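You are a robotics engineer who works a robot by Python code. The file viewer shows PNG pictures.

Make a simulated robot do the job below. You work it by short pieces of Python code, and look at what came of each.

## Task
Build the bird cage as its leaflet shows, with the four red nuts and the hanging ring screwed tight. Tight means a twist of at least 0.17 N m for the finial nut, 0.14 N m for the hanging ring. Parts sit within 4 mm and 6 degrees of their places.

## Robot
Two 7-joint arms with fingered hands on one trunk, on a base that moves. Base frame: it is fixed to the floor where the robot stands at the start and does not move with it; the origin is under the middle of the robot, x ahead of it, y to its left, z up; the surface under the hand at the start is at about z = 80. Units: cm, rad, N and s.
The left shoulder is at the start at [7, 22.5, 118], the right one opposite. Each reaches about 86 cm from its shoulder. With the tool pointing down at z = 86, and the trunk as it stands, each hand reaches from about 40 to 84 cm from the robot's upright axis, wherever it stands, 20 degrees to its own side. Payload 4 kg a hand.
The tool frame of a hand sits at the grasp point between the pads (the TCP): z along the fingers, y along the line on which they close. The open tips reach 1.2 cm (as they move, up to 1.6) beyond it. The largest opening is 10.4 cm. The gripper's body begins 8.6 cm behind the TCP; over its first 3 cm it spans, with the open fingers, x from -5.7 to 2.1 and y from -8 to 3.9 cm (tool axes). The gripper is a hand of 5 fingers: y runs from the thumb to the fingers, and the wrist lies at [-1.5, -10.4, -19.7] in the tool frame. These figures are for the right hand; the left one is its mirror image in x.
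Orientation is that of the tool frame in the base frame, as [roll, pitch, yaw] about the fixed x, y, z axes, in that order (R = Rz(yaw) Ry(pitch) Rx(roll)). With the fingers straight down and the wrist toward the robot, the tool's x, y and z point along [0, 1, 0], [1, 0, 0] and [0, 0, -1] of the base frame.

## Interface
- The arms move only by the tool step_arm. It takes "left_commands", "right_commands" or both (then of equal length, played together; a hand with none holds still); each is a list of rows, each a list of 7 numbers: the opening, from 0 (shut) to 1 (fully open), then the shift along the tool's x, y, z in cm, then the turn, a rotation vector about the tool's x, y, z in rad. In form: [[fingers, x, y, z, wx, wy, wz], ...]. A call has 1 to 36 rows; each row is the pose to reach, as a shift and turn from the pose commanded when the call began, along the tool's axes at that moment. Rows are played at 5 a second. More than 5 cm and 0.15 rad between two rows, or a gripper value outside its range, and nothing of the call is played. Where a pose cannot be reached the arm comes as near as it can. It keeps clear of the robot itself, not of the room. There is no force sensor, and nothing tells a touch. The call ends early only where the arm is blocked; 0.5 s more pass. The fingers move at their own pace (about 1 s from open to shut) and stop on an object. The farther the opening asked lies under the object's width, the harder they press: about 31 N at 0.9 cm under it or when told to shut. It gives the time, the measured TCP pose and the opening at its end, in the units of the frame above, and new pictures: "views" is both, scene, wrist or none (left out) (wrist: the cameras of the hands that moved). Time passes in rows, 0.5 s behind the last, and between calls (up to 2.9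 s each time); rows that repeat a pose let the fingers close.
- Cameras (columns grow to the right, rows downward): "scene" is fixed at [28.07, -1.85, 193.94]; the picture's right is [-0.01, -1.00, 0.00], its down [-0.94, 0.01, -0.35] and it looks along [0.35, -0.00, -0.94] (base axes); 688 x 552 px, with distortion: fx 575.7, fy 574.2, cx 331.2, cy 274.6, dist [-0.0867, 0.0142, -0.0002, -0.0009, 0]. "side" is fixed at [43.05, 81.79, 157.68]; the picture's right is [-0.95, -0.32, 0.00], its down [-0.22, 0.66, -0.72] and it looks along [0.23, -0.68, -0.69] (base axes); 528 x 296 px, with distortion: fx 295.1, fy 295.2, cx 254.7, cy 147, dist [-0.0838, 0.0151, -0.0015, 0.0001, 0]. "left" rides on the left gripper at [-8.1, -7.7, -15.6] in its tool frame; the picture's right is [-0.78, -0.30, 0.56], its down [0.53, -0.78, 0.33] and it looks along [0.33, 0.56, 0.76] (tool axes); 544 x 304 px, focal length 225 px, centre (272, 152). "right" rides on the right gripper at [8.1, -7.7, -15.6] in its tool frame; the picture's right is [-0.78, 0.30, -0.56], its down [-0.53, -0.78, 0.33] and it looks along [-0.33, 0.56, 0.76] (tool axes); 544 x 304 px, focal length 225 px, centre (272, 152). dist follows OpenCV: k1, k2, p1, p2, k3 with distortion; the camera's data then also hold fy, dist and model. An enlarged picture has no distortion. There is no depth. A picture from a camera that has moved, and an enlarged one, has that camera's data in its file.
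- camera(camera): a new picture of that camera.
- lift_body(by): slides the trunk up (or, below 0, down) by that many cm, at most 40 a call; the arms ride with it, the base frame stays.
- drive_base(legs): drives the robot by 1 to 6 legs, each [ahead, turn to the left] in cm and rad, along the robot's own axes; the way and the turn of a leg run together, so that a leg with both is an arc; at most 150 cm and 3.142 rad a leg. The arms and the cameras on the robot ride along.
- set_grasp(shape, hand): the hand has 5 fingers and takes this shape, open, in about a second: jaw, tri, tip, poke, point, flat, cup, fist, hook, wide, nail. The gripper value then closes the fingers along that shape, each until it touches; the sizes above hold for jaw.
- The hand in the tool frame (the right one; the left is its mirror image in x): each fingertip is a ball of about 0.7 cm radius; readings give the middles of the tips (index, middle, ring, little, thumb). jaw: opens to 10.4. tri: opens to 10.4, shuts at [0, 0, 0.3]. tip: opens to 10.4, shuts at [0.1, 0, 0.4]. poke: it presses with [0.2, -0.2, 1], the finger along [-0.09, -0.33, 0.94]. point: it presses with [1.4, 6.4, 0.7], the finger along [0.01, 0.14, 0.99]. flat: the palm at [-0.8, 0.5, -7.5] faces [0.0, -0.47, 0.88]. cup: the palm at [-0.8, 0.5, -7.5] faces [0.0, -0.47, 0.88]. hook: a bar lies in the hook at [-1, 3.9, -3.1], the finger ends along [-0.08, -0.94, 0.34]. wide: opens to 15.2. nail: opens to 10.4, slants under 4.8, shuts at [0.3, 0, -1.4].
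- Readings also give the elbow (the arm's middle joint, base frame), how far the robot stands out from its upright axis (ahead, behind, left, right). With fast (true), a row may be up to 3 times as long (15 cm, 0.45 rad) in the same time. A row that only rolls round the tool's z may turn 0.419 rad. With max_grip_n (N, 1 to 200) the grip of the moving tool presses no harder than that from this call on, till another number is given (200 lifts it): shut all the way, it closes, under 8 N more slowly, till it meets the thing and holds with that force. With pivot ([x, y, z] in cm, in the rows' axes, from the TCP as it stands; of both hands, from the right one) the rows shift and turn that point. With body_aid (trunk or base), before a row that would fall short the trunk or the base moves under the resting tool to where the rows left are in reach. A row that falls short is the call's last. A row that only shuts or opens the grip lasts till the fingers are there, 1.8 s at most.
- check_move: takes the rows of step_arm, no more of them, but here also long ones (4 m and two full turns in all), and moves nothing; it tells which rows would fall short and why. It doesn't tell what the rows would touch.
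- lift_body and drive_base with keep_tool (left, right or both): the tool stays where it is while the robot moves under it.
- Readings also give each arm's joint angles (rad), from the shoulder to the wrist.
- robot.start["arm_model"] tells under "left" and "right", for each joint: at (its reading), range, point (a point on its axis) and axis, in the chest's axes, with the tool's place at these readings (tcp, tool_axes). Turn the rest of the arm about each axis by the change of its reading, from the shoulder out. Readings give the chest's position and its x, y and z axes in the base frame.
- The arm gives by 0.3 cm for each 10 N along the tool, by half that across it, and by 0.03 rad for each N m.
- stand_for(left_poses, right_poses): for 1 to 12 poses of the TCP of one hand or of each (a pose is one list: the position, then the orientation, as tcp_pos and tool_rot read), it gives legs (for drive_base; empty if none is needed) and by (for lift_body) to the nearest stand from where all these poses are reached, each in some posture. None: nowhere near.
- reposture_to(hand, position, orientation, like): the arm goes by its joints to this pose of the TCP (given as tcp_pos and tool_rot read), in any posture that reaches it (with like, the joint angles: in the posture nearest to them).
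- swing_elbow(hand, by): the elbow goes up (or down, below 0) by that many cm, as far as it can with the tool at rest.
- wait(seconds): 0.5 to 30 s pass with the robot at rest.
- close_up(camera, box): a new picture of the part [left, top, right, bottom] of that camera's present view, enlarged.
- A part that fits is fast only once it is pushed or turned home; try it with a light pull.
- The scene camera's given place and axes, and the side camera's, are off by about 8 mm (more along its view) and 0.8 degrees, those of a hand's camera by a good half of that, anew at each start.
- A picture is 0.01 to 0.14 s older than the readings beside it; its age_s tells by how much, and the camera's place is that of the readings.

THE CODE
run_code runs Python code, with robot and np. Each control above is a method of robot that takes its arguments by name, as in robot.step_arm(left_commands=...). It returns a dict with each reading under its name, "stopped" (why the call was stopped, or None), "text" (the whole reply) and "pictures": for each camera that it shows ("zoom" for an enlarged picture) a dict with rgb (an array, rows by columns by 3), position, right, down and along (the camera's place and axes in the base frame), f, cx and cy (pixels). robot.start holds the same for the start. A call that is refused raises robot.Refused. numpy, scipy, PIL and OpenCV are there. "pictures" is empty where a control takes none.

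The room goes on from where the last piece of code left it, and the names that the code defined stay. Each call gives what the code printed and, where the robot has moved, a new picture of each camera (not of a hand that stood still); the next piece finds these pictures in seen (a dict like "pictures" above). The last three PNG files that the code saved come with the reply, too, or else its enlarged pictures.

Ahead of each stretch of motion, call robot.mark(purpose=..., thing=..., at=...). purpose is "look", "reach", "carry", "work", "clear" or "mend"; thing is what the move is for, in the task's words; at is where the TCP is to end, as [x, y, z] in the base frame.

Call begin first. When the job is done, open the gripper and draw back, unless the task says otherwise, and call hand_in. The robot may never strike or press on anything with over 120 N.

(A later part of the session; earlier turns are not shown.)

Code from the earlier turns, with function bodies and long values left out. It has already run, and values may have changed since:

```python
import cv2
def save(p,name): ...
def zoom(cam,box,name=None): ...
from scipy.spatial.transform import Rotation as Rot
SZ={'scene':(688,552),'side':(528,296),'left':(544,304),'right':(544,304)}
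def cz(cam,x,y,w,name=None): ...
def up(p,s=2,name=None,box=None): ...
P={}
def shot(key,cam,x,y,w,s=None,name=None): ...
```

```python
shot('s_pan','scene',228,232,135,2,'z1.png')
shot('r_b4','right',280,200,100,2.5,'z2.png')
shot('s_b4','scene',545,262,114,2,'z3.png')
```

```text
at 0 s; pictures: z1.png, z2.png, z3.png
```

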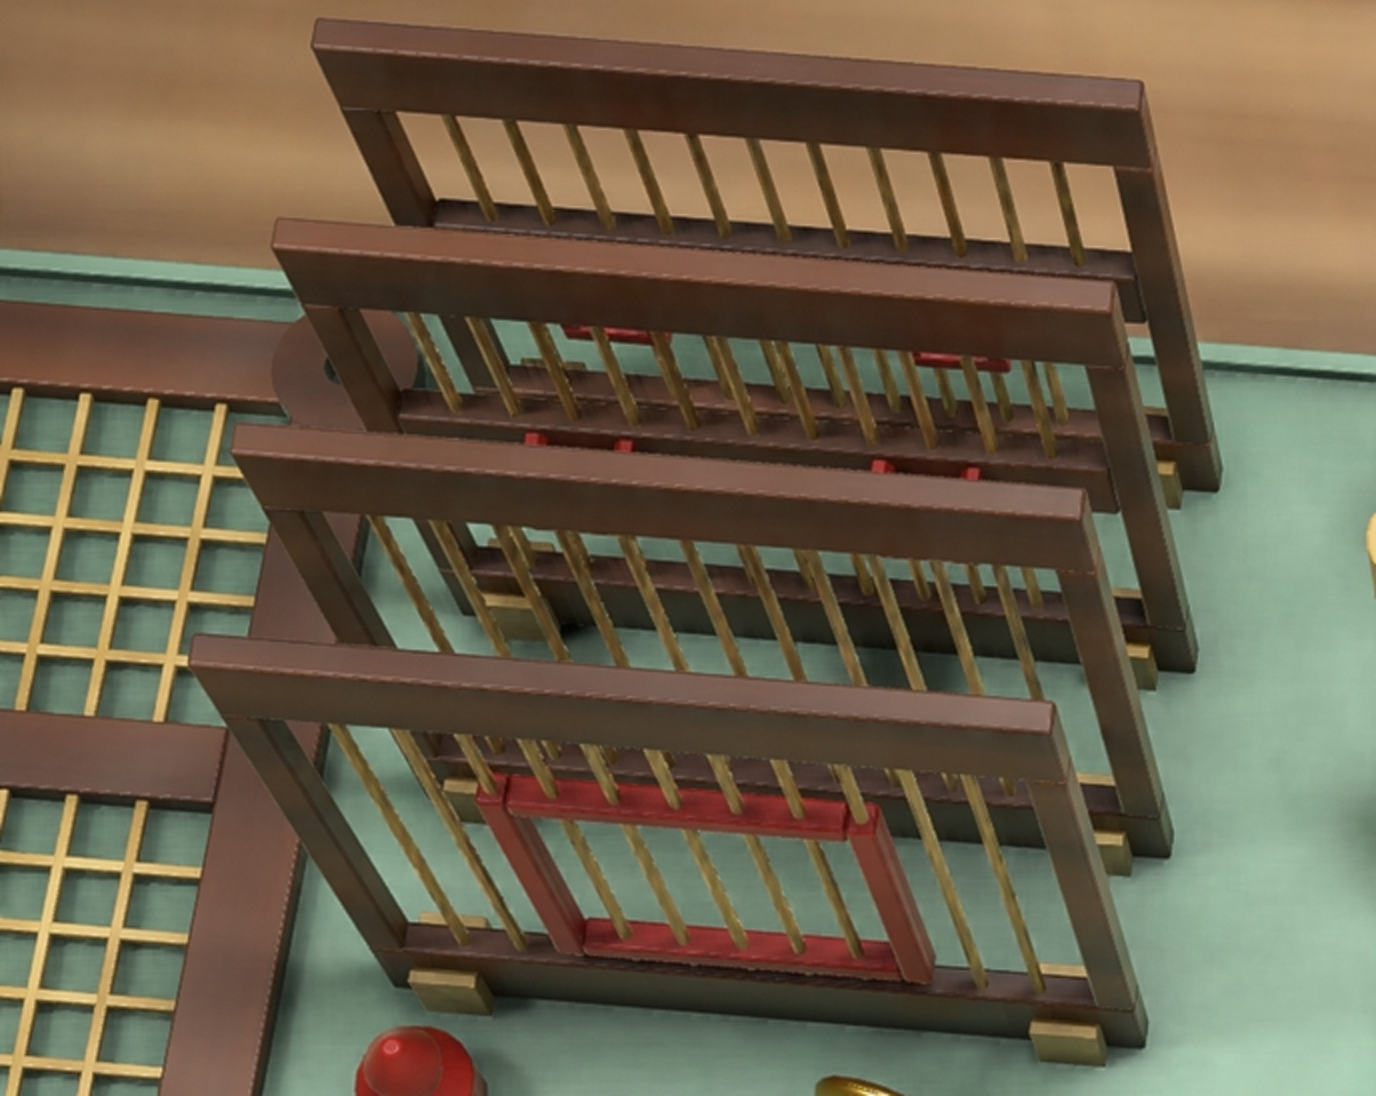

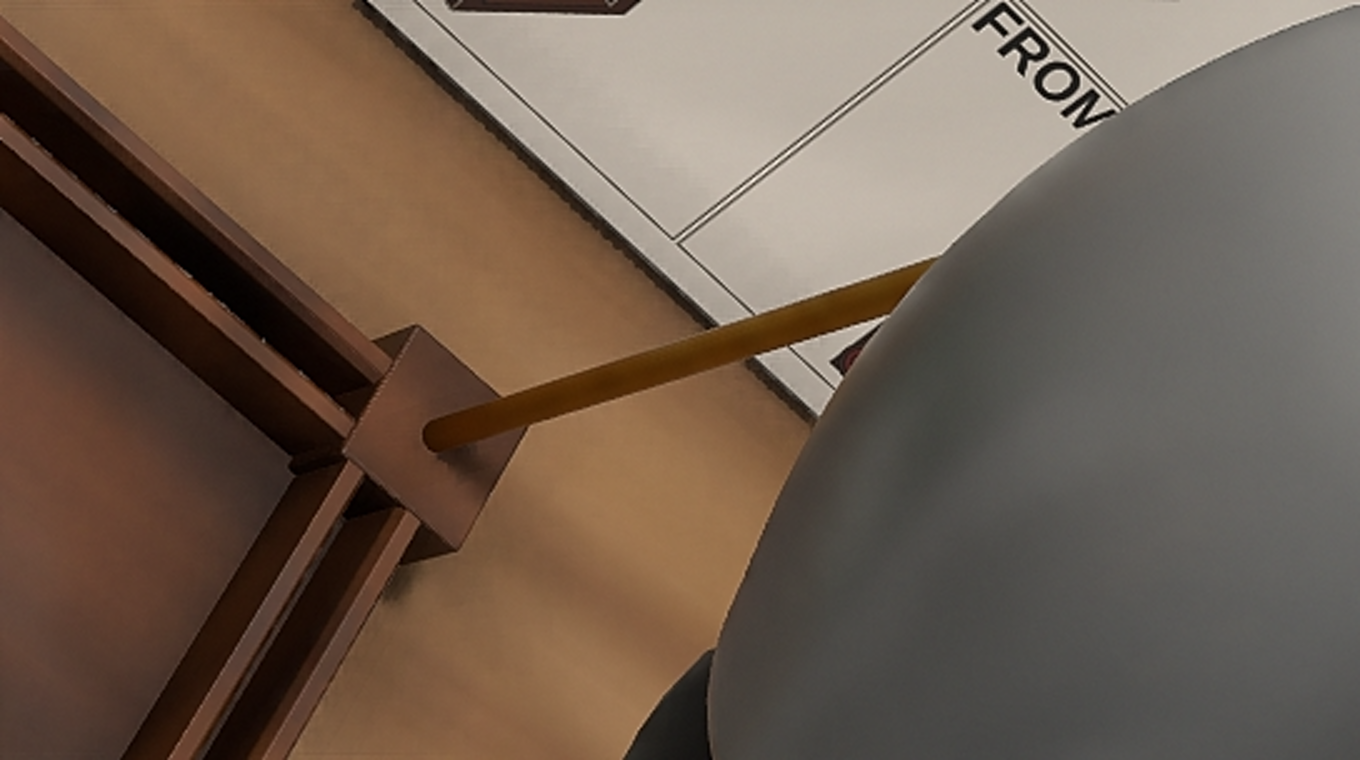

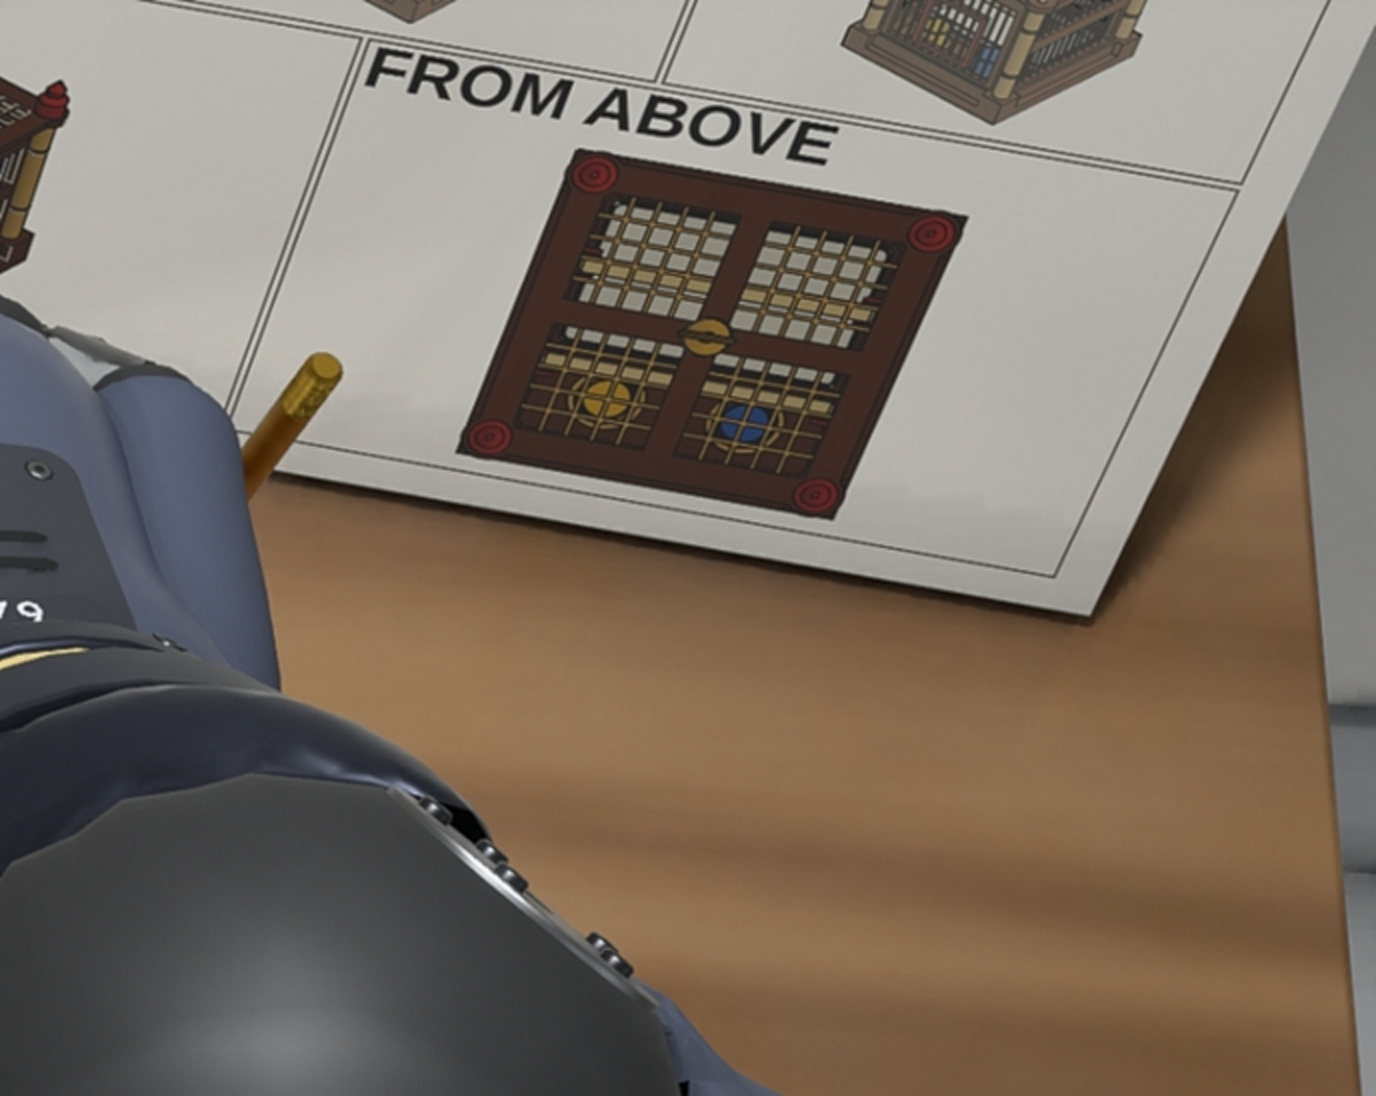

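```python
from scipy.optimize import least_squares
np.set_printoptions(precision=3,suppress=True,linewidth=160)
ST=dict(robot.start)
def Tof(st,h):
    T=np.eye(4); T[:3,:3]=Rot.from_euler('xyz',st[h+'_tool_rot']).as_matrix(); T[:3,3]=st[h+'_tcp_pos']; return T
CAMN={'s':'scene','d':'side','l':'left','r':'right'}
EPOCH=0
for k,p in P.items():
    p['cam']=CAMN[k[0]]; p['s']=2 if k[0]=='s' else 2.5; p['ep']=0; p['TL']=Tof(ST,'left'); p['TR']=Tof(ST,'right')
CAL={c:np.zeros(6) for c in SZ}
EPC={}
def campose(p,cal=None,epc=None):
    cal=cal or CAL; epc=EPC if epc is None else epc
    R=np.array([p['right'],p['down'],p['along']]).T
    U,_,Vt=np.linalg.svd(R); R=U@Vt
    c=cal[p['cam']]
    t=np.array(p['position'])+R@c[3:]
    R=R@Rot.from_rotvec(c[:3]).as_matrix()
    e=epc.get((p['cam'],p.get('ep')))
    if e is not None:
        R=Rot.from_rotvec(e[:3]).as_matrix()@R; t=t+e[3:]
    return R,t
def proj(p,X,cal=None,epc=None):
    if isinstance(p,str): p=P[p]
    R,t=campose(p,cal,epc); Y=(np.asarray(X,float)-t)@R
    x=Y[...,0]/Y[...,2]; y=Y[...,1]/Y[...,2]
    if 'dist' in p:
        k1,k2,p1,p2,k3=p['dist']; r2=x*x+y*y; d=1+k1*r2+k2*r2*r2
        x,y=x*d+2*p1*x*y+p2*(r2+2*x*x), y*d+p1*(r2+2*y*y)+2*p2*x*y
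    return np.stack([p['f']*x+p['cx'],p.get('fy',p['f'])*y+p['cy']],-1)*p.get('s',1)
def ray(p,u,v):
    if isinstance(p,str): p=P[p]
    R,t=campose(p); s=p.get('s',1)
    x=(u/s-p['cx'])/p['f']; y=(v/s-p['cy'])/p.get('fy',p['f'])
    if 'dist' in p:
        x,y=cv2.undistortPoints(np.array([[[x,y]]],float),np.eye(3),np.array(p['dist']))[0,0]
    d=R@np.array([x,y,1.]); return t,d/np.linalg.norm(d)
def onz(p,u,v,z):
    t,d=ray(p,u,v); return t+d*(z-t[2])/d[2]
def tri(*obs,show=False):
    A=np.zeros((3,3)); b=np.zeros(3); rs=[ray(*o) for o in obs]
    for t,d in rs:
        M=np.eye(3)-np.outer(d,d); A+=M; b+=M@t
    X=np.linalg.solve(A,b)
    if show: print('  miss',[round(float(np.linalg.norm(np.cross(X-t,d))),3) for t,d in rs])
    return X
OBS=[]
def add(k,**kw):
    for n,(u,v) in kw.items(): OBS.append((k,n,u,v))
add('s_posts',pFL=(555,129),pFR=(957,159),pNL=(511,495),pNR=(922,527),mat=(1218,339))
add('r_posts',pNL=(469,200),pFL=(700,68),pNR=(766,434),pFR=(958,285),mat=(1053,637))
add('d_posts',pFL=(334,256),pFR=(456,115),pNL=(576,321),pNR=(691,175),mat=(414,436))
add('l_pan',pNL=(1202,39))
add('s_roof',hFL=(313,85),hNR=(1029,1002),stud=(611,467))
add('l_roof',hNR=(1010,428),hNL=(372,723),stud=(517,237),nA=(1110,207))
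add('d_roof',hFL=(229,455),hFR=(578,12),hNR=(1072,195),hNL=(773,696),stud=(651,260))
add('s_nuts',hNR=(250,269),nA=(463,120),nB=(583,788),nC=(279,880),nD=(1081,937))
add('l_cups',nB=(1130,201),nC=(922,397),hNL=(32,242),cupY=(443.5,530.5))
add('d_cups',nA=(455,21),nB=(793,43),nC=(798,162),cupY=(664,408),hNL=(216,581),hNR=(461,171),hFR=(57,20))
add('s_bl',rNL=(434,406),bNL_fl=(264,586),bNL_fr=(431,616),bNL_nr=(405,779),bNL_nl=(237,750),ringL=(690,523),ringR=(1164,611))
add('r_b1',rNL=(520,186),bNL_fl=(347,237),bNL_fr=(529,371),bNL_nr=(351,560),bNL_nl=(157,427),ringL=(910,396))
add('s_bf',rFL=(568,141),bFL_fl=(379,475),bFL_fr=(539,501),bFL_nr=(518,651),bFL_nl=(356,622),leafL=(288,199))
add('r_b2',rFL=(938,70),bFL_fl=(479,441),bFL_fr=(609,556),bFL_nr=(504,667),bFL_nl=(368,551),leafL=(548,196))
add('s_br',bNR_fl=(627,733),bNR_nr=(783,934),bNR_nl=(610,904))
add('r_b3',rNR=(1127,688),bNR_fl=(463,347),bNR_fr=(612,460),bNR_nr=(497,668),bNR_nl=(340,556))
add('d_rods',rFL=(382,352),rFR=(696,63),bFR_fr=(638,541),bFR_nr=(717,564),bFR_fl=(598,582),bFR_nl=(680,604),leafR=(703,334))
add('r_b4',bFR_fl=(417,324),bFR_nl=(343,452),bFR_nr=(458,550))
add('s_b4',rFR=(324,366),leafR=(1090,615))
add('s_pan',w4_fl=(317,18),w4_fr=(1143,81),w3_fl=(276,218),w3_fr=(1114,282),w2_fl=(236,424),w2_fr=(1085,490),w1_fl=(193,633),w1_fr=(1053,702))
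add('d_pan',w4_fl=(327,391),w4_fr=(610,79),w3_fl=(458,432),w3_fr=(731,113),w2_fl=(592,476),w2_fr=(853,148),w1_fl=(730,519),w1_fr=(981,182))
add('l_pan',w4_fl=(284,357),w3_fl=(321,447),w3_fr=(851,72),w2_fl=(361,545),w2_fr=(934,164),w1_fl=(405,653),w1_fr=(1031,269))
ZG=[['pFL','pFR','pNL','pNR'],['hFL','hFR','hNL','hNR'],['nA','nB','nC','nD'],['rNL','rFL','rFR','rNR'],
    [n for n in set(o[1] for o in OBS) if n[0]=='b'],['ringL','ringR'],[n for n in set(o[1] for o in OBS) if n[0]=='w'],['leafL','leafR']]
PT={}
def ba(verbose=True):
    global CAL,EPC
    names=sorted(set(o[1] for o in OBS))
    def toW(n,p,X):
        if n.startswith('L_'): return p['TL'][:3,:3]@X+p['TL'][:3,3]
        if n.startswith('R_'): return p['TR'][:3,:3]@X+p['TR'][:3,3]
        return X
    for n in names:
        if n not in PT:
            o=[(k,u,v) for k,m,u,v in OBS if m==n]
            if n[:2] in('L_','R_'): PT[n]=np.array([0,0,-5.])
            elif len(set((P[k]['cam'],P[k]['ep'] if P[k]['cam'] in('left','right') else 0) for k,_,_ in o))>1: PT[n]=tri(*o)
            else: PT[n]=onz(*o[0],84)
    cams=list(SZ); eps=sorted(set((P[o[0]]['cam'],P[o[0]]['ep']) for o in OBS if P[o[0]]['cam'] in('left','right')))
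    x0=np.concatenate([CAL[c] for c in cams]+[EPC.get(e,np.zeros(6)) for e in eps]+[PT[n] for n in names])
    byk={}
    for o in OBS: byk.setdefault(o[0],[]).append(o)
    def unpack(x):
        cal={c:x[6*i:6*i+6] for i,c in enumerate(cams)}; o=24
        epc={e:x[o+6*i:o+6*i+6] for i,e in enumerate(eps)}; o+=6*len(eps)
        return cal,epc,{n:x[o+3*i:o+3*i+3] for i,n in enumerate(names)}
    def res(x,det=False):
        cal,epc,pt=unpack(x); r=[]; D=[]
        for k,os_ in byk.items():
            p=P[k]; X=np.array([toW(o[1],p,pt[o[1]]) for o in os_])
            e=proj(p,X,cal,epc)-np.array([o[2:4] for o in os_])
            w=np.array([1/1.5 if o[1][:2] not in('L_','R_') else 1/4. for o in os_])[:,None]
            r.append((e*w).ravel()); D+=[(k,o[1],ee) for o,ee in zip(os_,e)]
        if det: return D
        for c in cams:
            s=(0.008,0.5) if c in('scene','side') else (0.0045,0.28)
            r+= [cal[c][:3]/s[0],cal[c][3:]/s[1]]
        for e in eps: r+=[epc[e][:3]/0.001,epc[e][3:]/0.035]
        for g in ZG:
            z=np.array([pt[n][2] for n in g if n in pt]); r.append((z-z.mean())/0.01)
        r.append(extra(pt))
        return np.concatenate(r)
    s=least_squares(res,x0,loss='soft_l1',f_scale=2.,x_scale='jac')
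    cal,epc,pt=unpack(s.x); CAL=cal; EPC=epc; PT.update(pt)
    D=res(s.x,True); E=np.array([np.linalg.norm(d[2]) for d in D])
    C=np.linalg.pinv(s.jac.T@s.jac); sd=np.sqrt(np.diag(C)); global SD; SD=unpack(sd)
    if verbose:
        print('rms',np.sqrt((E**2).mean()),'worst',[(D[i][0],D[i][1],D[i][2].round(1)) for i in np.argsort(-E)[:6]])
        for c in cams: print(c,np.degrees(CAL[c][:3]),CAL[c][3:],' sd',np.degrees(SD[0][c][:3]),SD[0][c][3:])
def extra(pt):
    r=[]
    for c,(a,b) in dict(NL=('fl','nr'),FL=('fl','nr'),NR=('fl','nr'),FR=('fl','nr')).items():
        r+=list((pt['r'+c][:2]-(pt['b%s_%s'%(c,a)]+pt['b%s_%s'%(c,b)])[:2]/2)/0.03)
    return np.array(r)
import time; t0=time.time(); ba(); print(time.time()-t0)
for n in sorted(PT): print(n,PT[n],SD[2][n])
```

```text
rms 0.7780719450783574 worst [('s_br', 'bNR_nl', array([ 0.9, -2.2])), ('d_rods', 'leafR', array([-1.8, -0.9])), ('l_roof', 'stud', array([-1. , -1.5])), ('r_b2', 'bFL_nr', array([0.5, 1.6])), ('d_cups', 'nA', array([-1.6,  0.2])), ('s_bf', 'bFL_nr', array([-1.3, -0.9]))]
scene [ 0.106 -0.421 -0.044] [-0.139  0.232  0.22 ]  sd [0.072 0.09  0.164] [0.231 0.225 0.352]
side [-0.049 -0.356  0.385] [ 0.443 -0.101 -0.573]  sd [0.079 0.138 0.137] [0.338 0.313 0.383]
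left [ 0.241 -0.179 -0.34 ] [ 0.161 -0.376  0.729]  sd [0.161 0.139 0.16 ] [0.2  0.22 0.28]
right [0.216 0.167 0.398] [ 0.041  0.077 -0.488]  sd [0.121 0.102 0.147] [0.208 0.209 0.292]
39.4121675491333
bFL_fl [ 73.126 -14.438  83.866] [0.314 0.257 0.436]
bFL_fr [ 72.589 -17.18   83.865] [0.315 0.266 0.436]
bFL_nl [ 70.401 -13.897  83.866] [0.304 0.254 0.436]
bFL_nr [ 69.849 -16.639  83.866] [0.304 0.262 0.436]
bFR_fl [ 69.369 -32.925  83.866] [0.32  0.326 0.436]
bFR_fr [ 68.806 -35.619  83.866] [0.327 0.35  0.436]
bFR_nl [ 66.613 -32.44   83.866] [0.311 0.323 0.436]
bFR_nr [ 66.079 -35.129  83.866] [0.313 0.334 0.436]
bNL_fl [ 54.608 -10.678  83.866] [0.254 0.234 0.436]
bNL_fr [ 54.055 -13.403  83.866] [0.255 0.243 0.436]
bNL_nl [ 51.861 -10.131  83.866] [0.248 0.233 0.436]
bNL_nr [ 51.352 -12.845  83.866] [0.249 0.24  0.436]
bNR_fl [ 50.887 -29.164  83.865] [0.267 0.302 0.436]
bNR_fr [ 50.301 -31.902  83.866] [0.271 0.315 0.436]
bNR_nl [ 48.101 -28.634  83.865] [0.263 0.3   0.436]
bNR_nr [ 47.554 -31.371  83.866] [0.266 0.312 0.436]
cupY [54.438 39.176 84.282] [0.259 0.256 0.428]
hFL [86.171 47.214 81.992] [0.371 0.31  0.436]
hFR [84.355 28.416 81.992] [0.354 0.26  0.436]
hNL [67.413 49.068 81.992] [0.302 0.3   0.436]
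hNR [65.556 30.294 81.992] [0.281 0.234 0.436]
leafL [ 79.731 -13.387  80.987] [0.348 0.263 0.467]
leafR [ 71.171 -54.103  80.987] [0.364 0.434 0.467]
mat [83.099 -7.559 81.647] [0.349 0.252 0.445]
nA [67.542 25.547 84.997] [0.285 0.225 0.421]
nB [54.306 22.374 84.996] [0.246 0.21  0.421]
nC [52.617 27.895 84.996] [0.245 0.221 0.421]
nD [51.394 12.979 84.996] [0.24  0.201 0.422]
pFL [79.739  3.686 96.277] [0.326 0.225 0.371]
pFR [79.118 -2.722 96.278] [0.326 0.233 0.371]
pNL [73.329  4.33  96.277] [0.3   0.216 0.371]
pNR [72.702 -2.093 96.277] [0.3   0.224 0.371]
rFL [ 71.481 -15.54  100.86 ] [0.307 0.257 0.356]
rFR [ 67.719 -34.002 100.86 ] [0.315 0.328 0.356]
rNL [ 53.019 -11.777 100.861] [0.248 0.234 0.356]
rNR [ 49.243 -30.268 100.861] [0.264 0.306 0.356]
ringL [ 55.79  -17.867  83.069] [0.274 0.264 0.588]
ringR [ 54.214 -25.623  83.069] [0.284 0.301 0.589]
stud [75.874 38.743 85.128] [0.322 0.269 0.425]
w1_fl [70.849 26.46  98.026] [0.292 0.227 0.361]
w1_fr [69.284 10.736 98.025] [0.283 0.209 0.361]
w2_fl [75.057 26.042 98.023] [0.307 0.231 0.361]
w2_fr [73.538 10.319 98.023] [0.299 0.214 0.361]
w3_fl [79.309 25.63  98.024] [0.324 0.236 0.361]
w3_fr [77.785  9.895 98.025] [0.316 0.219 0.361]
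w4_fl [83.578 25.203 98.023] [0.342 0.241 0.361]
w4_fr [82.027  9.467 98.024] [0.334 0.225 0.361]
at 0 s; pictures: none, as the robot has not moved
```

```python
def shot(key,cam,x,y,w,name=None,s=None):
    p=cz(cam,x,y,w); p['cam']=cam; p['s']=s or (2 if cam=='scene' else 2.5); p['ep']=EPOCH; p['TL']=Tof(ST,'left'); p['TR']=Tof(ST,'right'); P[key]=p
    if name: up(p,p['s'],name)
    return p
def full(cam):
    p=robot.camera(camera=cam)['pictures'][cam]; p['cam']=cam; p['s']=1; p['ep']=EPOCH; p['TL']=Tof(ST,'left'); p['TR']=Tof(ST,'right'); return p
FULL={}
def getfull(cam):
    if FULL.get(cam,(None,))[0]!=EPOCH: FULL[cam]=(EPOCH,full(cam))
    return FULL[cam][1]
def look(key,cam,X,wcm,name=None,s=None):
    p=getfull(cam); uv=proj(p,X); R,t=campose(p); d=((np.array(X)-t)@R)[2]
    w=min(max(wcm*p['f']/d,SZ[cam][0]/6.5),SZ[cam][0])
    return shot(key,cam,float(uv[0]),float(uv[1]),float(w),name,s)
def draw(key,name,pts=(),lines=(),balls=(),col=(0,255,255),crop=None):
    p=P[key] if isinstance(key,str) else key
    im=up(p,p['s']).copy(); R,t=campose(p)
    f=lambda uv:(int(round((uv[0]-.5)*16)),int(round((uv[1]-.5)*16)))
    for X in pts:
        uv=proj(p,X)
        if np.abs(uv).max()<1e4: cv2.circle(im,f(uv),40,(255,0,255),1,cv2.LINE_AA,4)
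    for L in lines:
        L=np.array(L); 
        if (((L-t)@R)[:,2]<1).any(): continue
        uv=proj(p,L)
        for a,b in zip(uv[:-1],uv[1:]):
            if max(np.abs(a).max(),np.abs(b).max())<1e5: cv2.line(im,f(a),f(b),col,1,cv2.LINE_AA,4)
    for X,r in balls:
        X=np.array(X); d=(X-t)/np.linalg.norm(X-t); a=np.cross(d,[.3,.5,.8]); a/=np.linalg.norm(a); b=np.cross(d,a)
        uv=proj(p,[X+r*(a*np.cos(q)+b*np.sin(q)) for q in np.linspace(0,2*np.pi,41)])
        for a_,b_ in zip(uv[:-1],uv[1:]):
            if max(np.abs(a_).max(),np.abs(b_).max())<1e5: cv2.line(im,f(a_),f(b_),(0,255,0),1,cv2.LINE_AA,4)
    if crop: im=im[crop[1]:crop[3],crop[0]:crop[2]]
    if name: save(im,name)
    return im
def tips(h,st=None):
    st=st or ST; T=Tof(st,h); return np.array(st[h+'_fingertips'])@T[:3,:3].T+T[:3,3]
def circ(c,r,n=40,R=np.eye(3)): return [np.array(c)+R@np.array([r*np.cos(q),r*np.sin(q),0]) for q in np.linspace(0,2*np.pi,n+1)]
ims=[]
for cam,h,i in [('left','left',0),('left','left',4),('side','left',1),('side','left',4),('right','right',0),('right','right',4),('side','right',1),('side','right',4)]:
    look('t',cam,tips(h)[i],7,s=1.25); ims.append(draw('t',None,balls=[(x,0.7) for x in tips(h)])[:370,:660])
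save(np.vstack([np.hstack(ims[0:2]),np.hstack(ims[2:4])]),'z1.png'); save(np.vstack([np.hstack(ims[4:6]),np.hstack(ims[6:8])]),'z2.png')
```

```text
at 0 s; pictures: z1.png, z2.png
```

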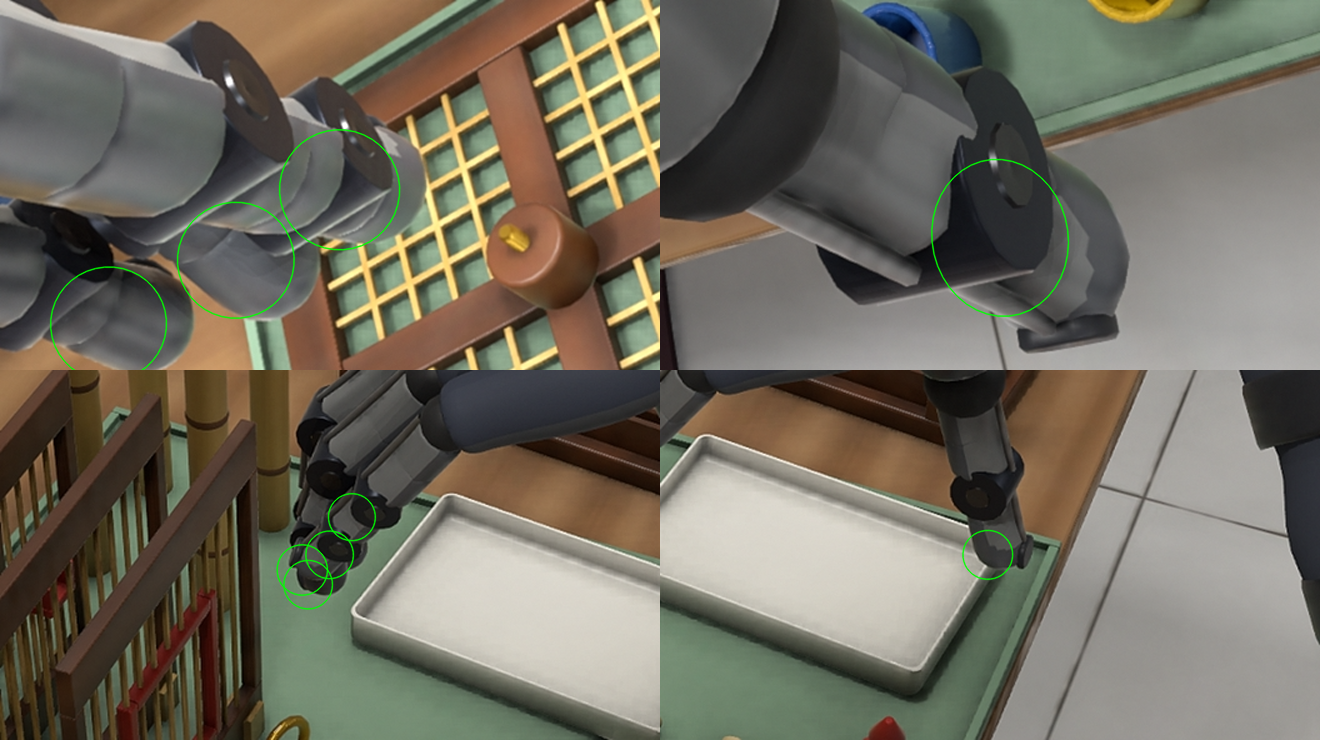

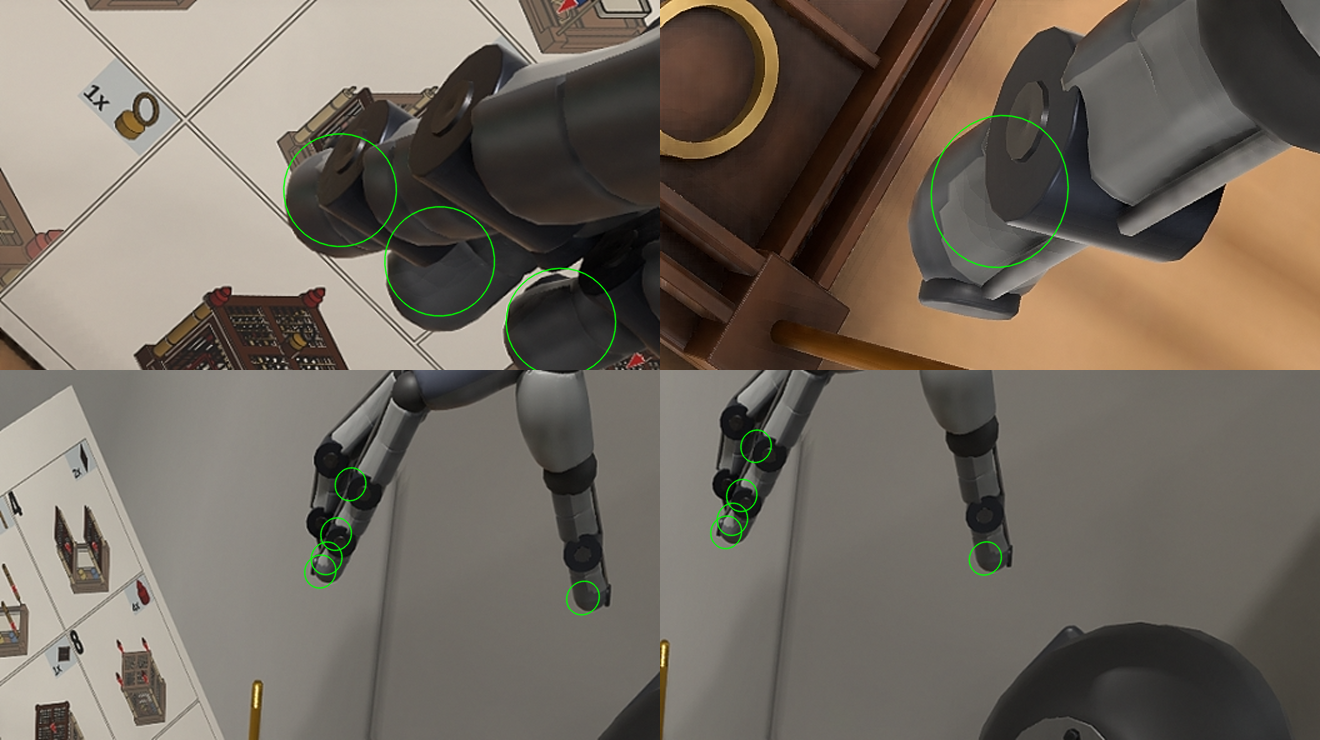

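```python
def tw(h,x,st=None):
    T=Tof(st or ST,h); return T[:3,:3]@np.array(x,float)+T[:3,3]
a=look('s0_L','scene',tw('left',[1.5,0,-13]),14,s=1); b=look('s0_R','scene',tw('right',[-1.5,0,-13]),14,s=1)
save(np.hstack([a['rgb'],b['rgb']]),'z1.png')
a=look('d0_L','side',tw('left',[1.5,0,-11]),14,'z2.png',s=2.5)
a=look('d0_R','side',tw('right',[-1.5,0,-6]),30,'z3.png',s=2.5)
```

```text
at 0 s; pictures: z1.png, z2.png, z3.png
```

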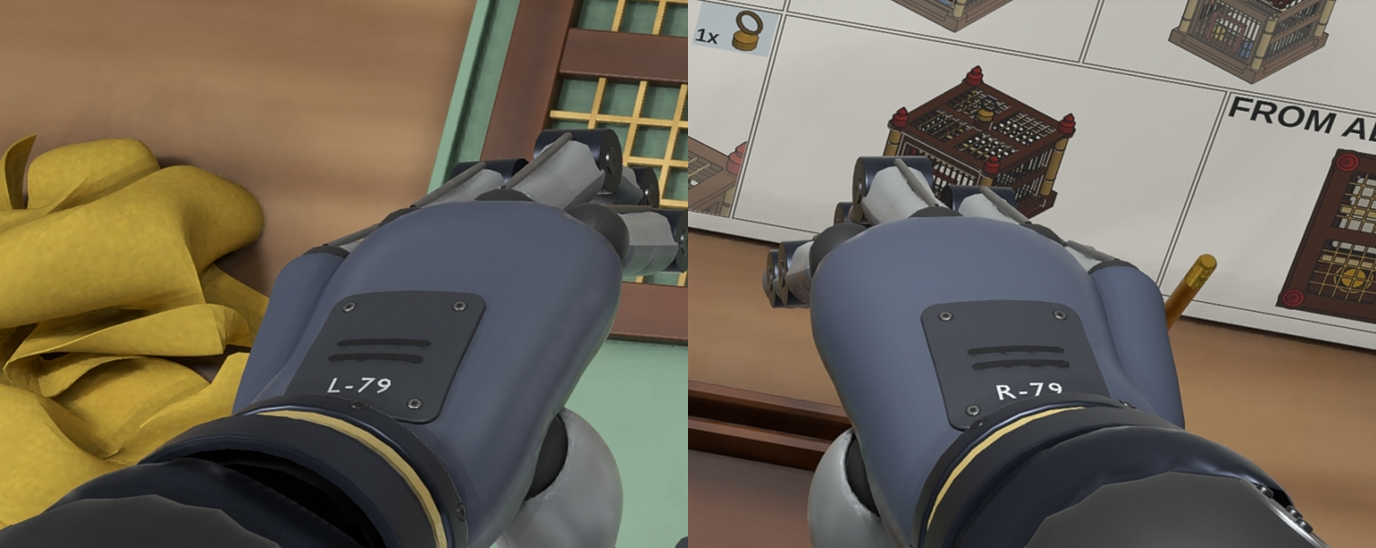

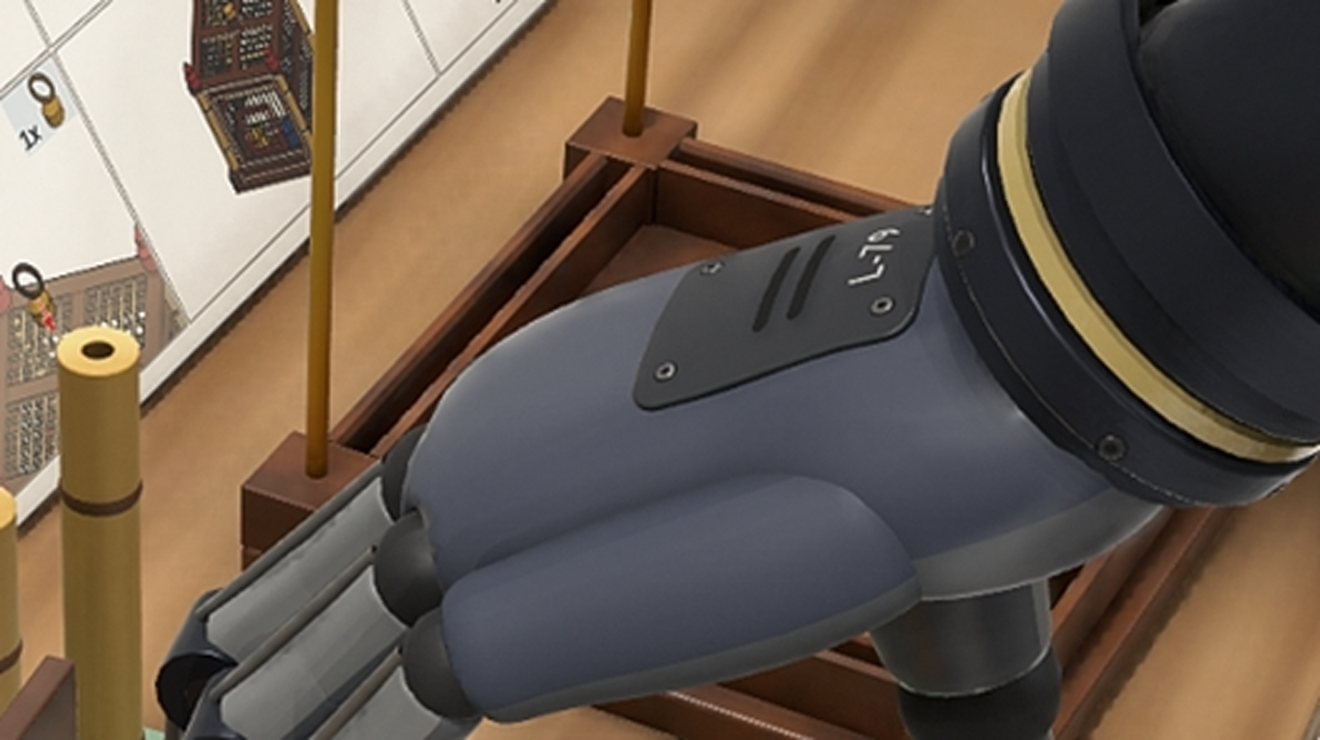

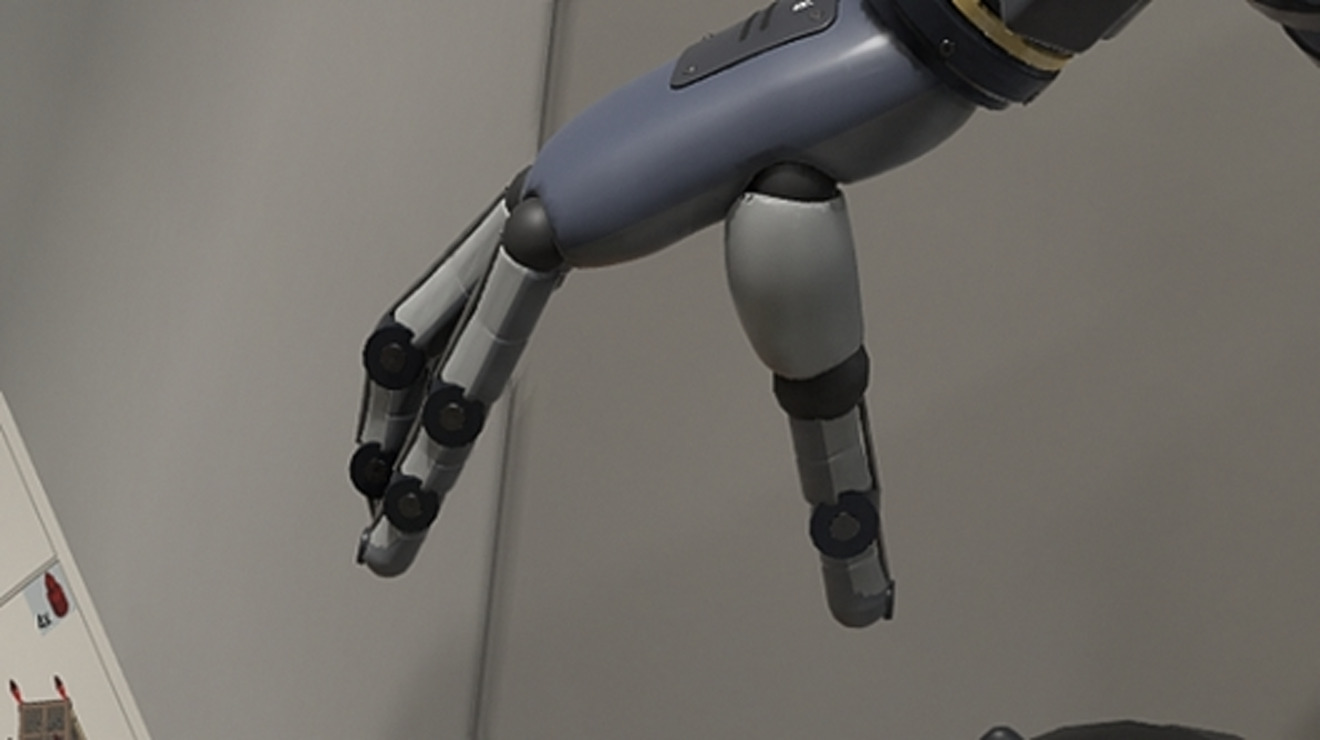

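```python
a=look('l0_i','left',tw('left',[-1,5.6,-1]),9,s=1.25); b=look('l0_t','left',tw('left',[-0.5,-5.9,-0.5]),7,s=1.25)
c=look('r0_i','right',tw('right',[1,5.6,-1]),9,s=1.25); d=look('r0_t','right',tw('right',[0.5,-5.9,-0.5]),7,s=1.25)
save(np.vstack([np.hstack([up(a,1.25),up(b,1.25)]),np.hstack([up(c,1.25),up(d,1.25)])]),'z1.png')
a=look('d0_Lt','side',tw('left',[1,0,-1]),17,'z2.png',s=2.5)
a=look('s0_Lt','scene',tw('left',[1,0,-1]),17,'z3.png',s=2)
```

```text
at 0 s; pictures: z1.png, z2.png, z3.png
```

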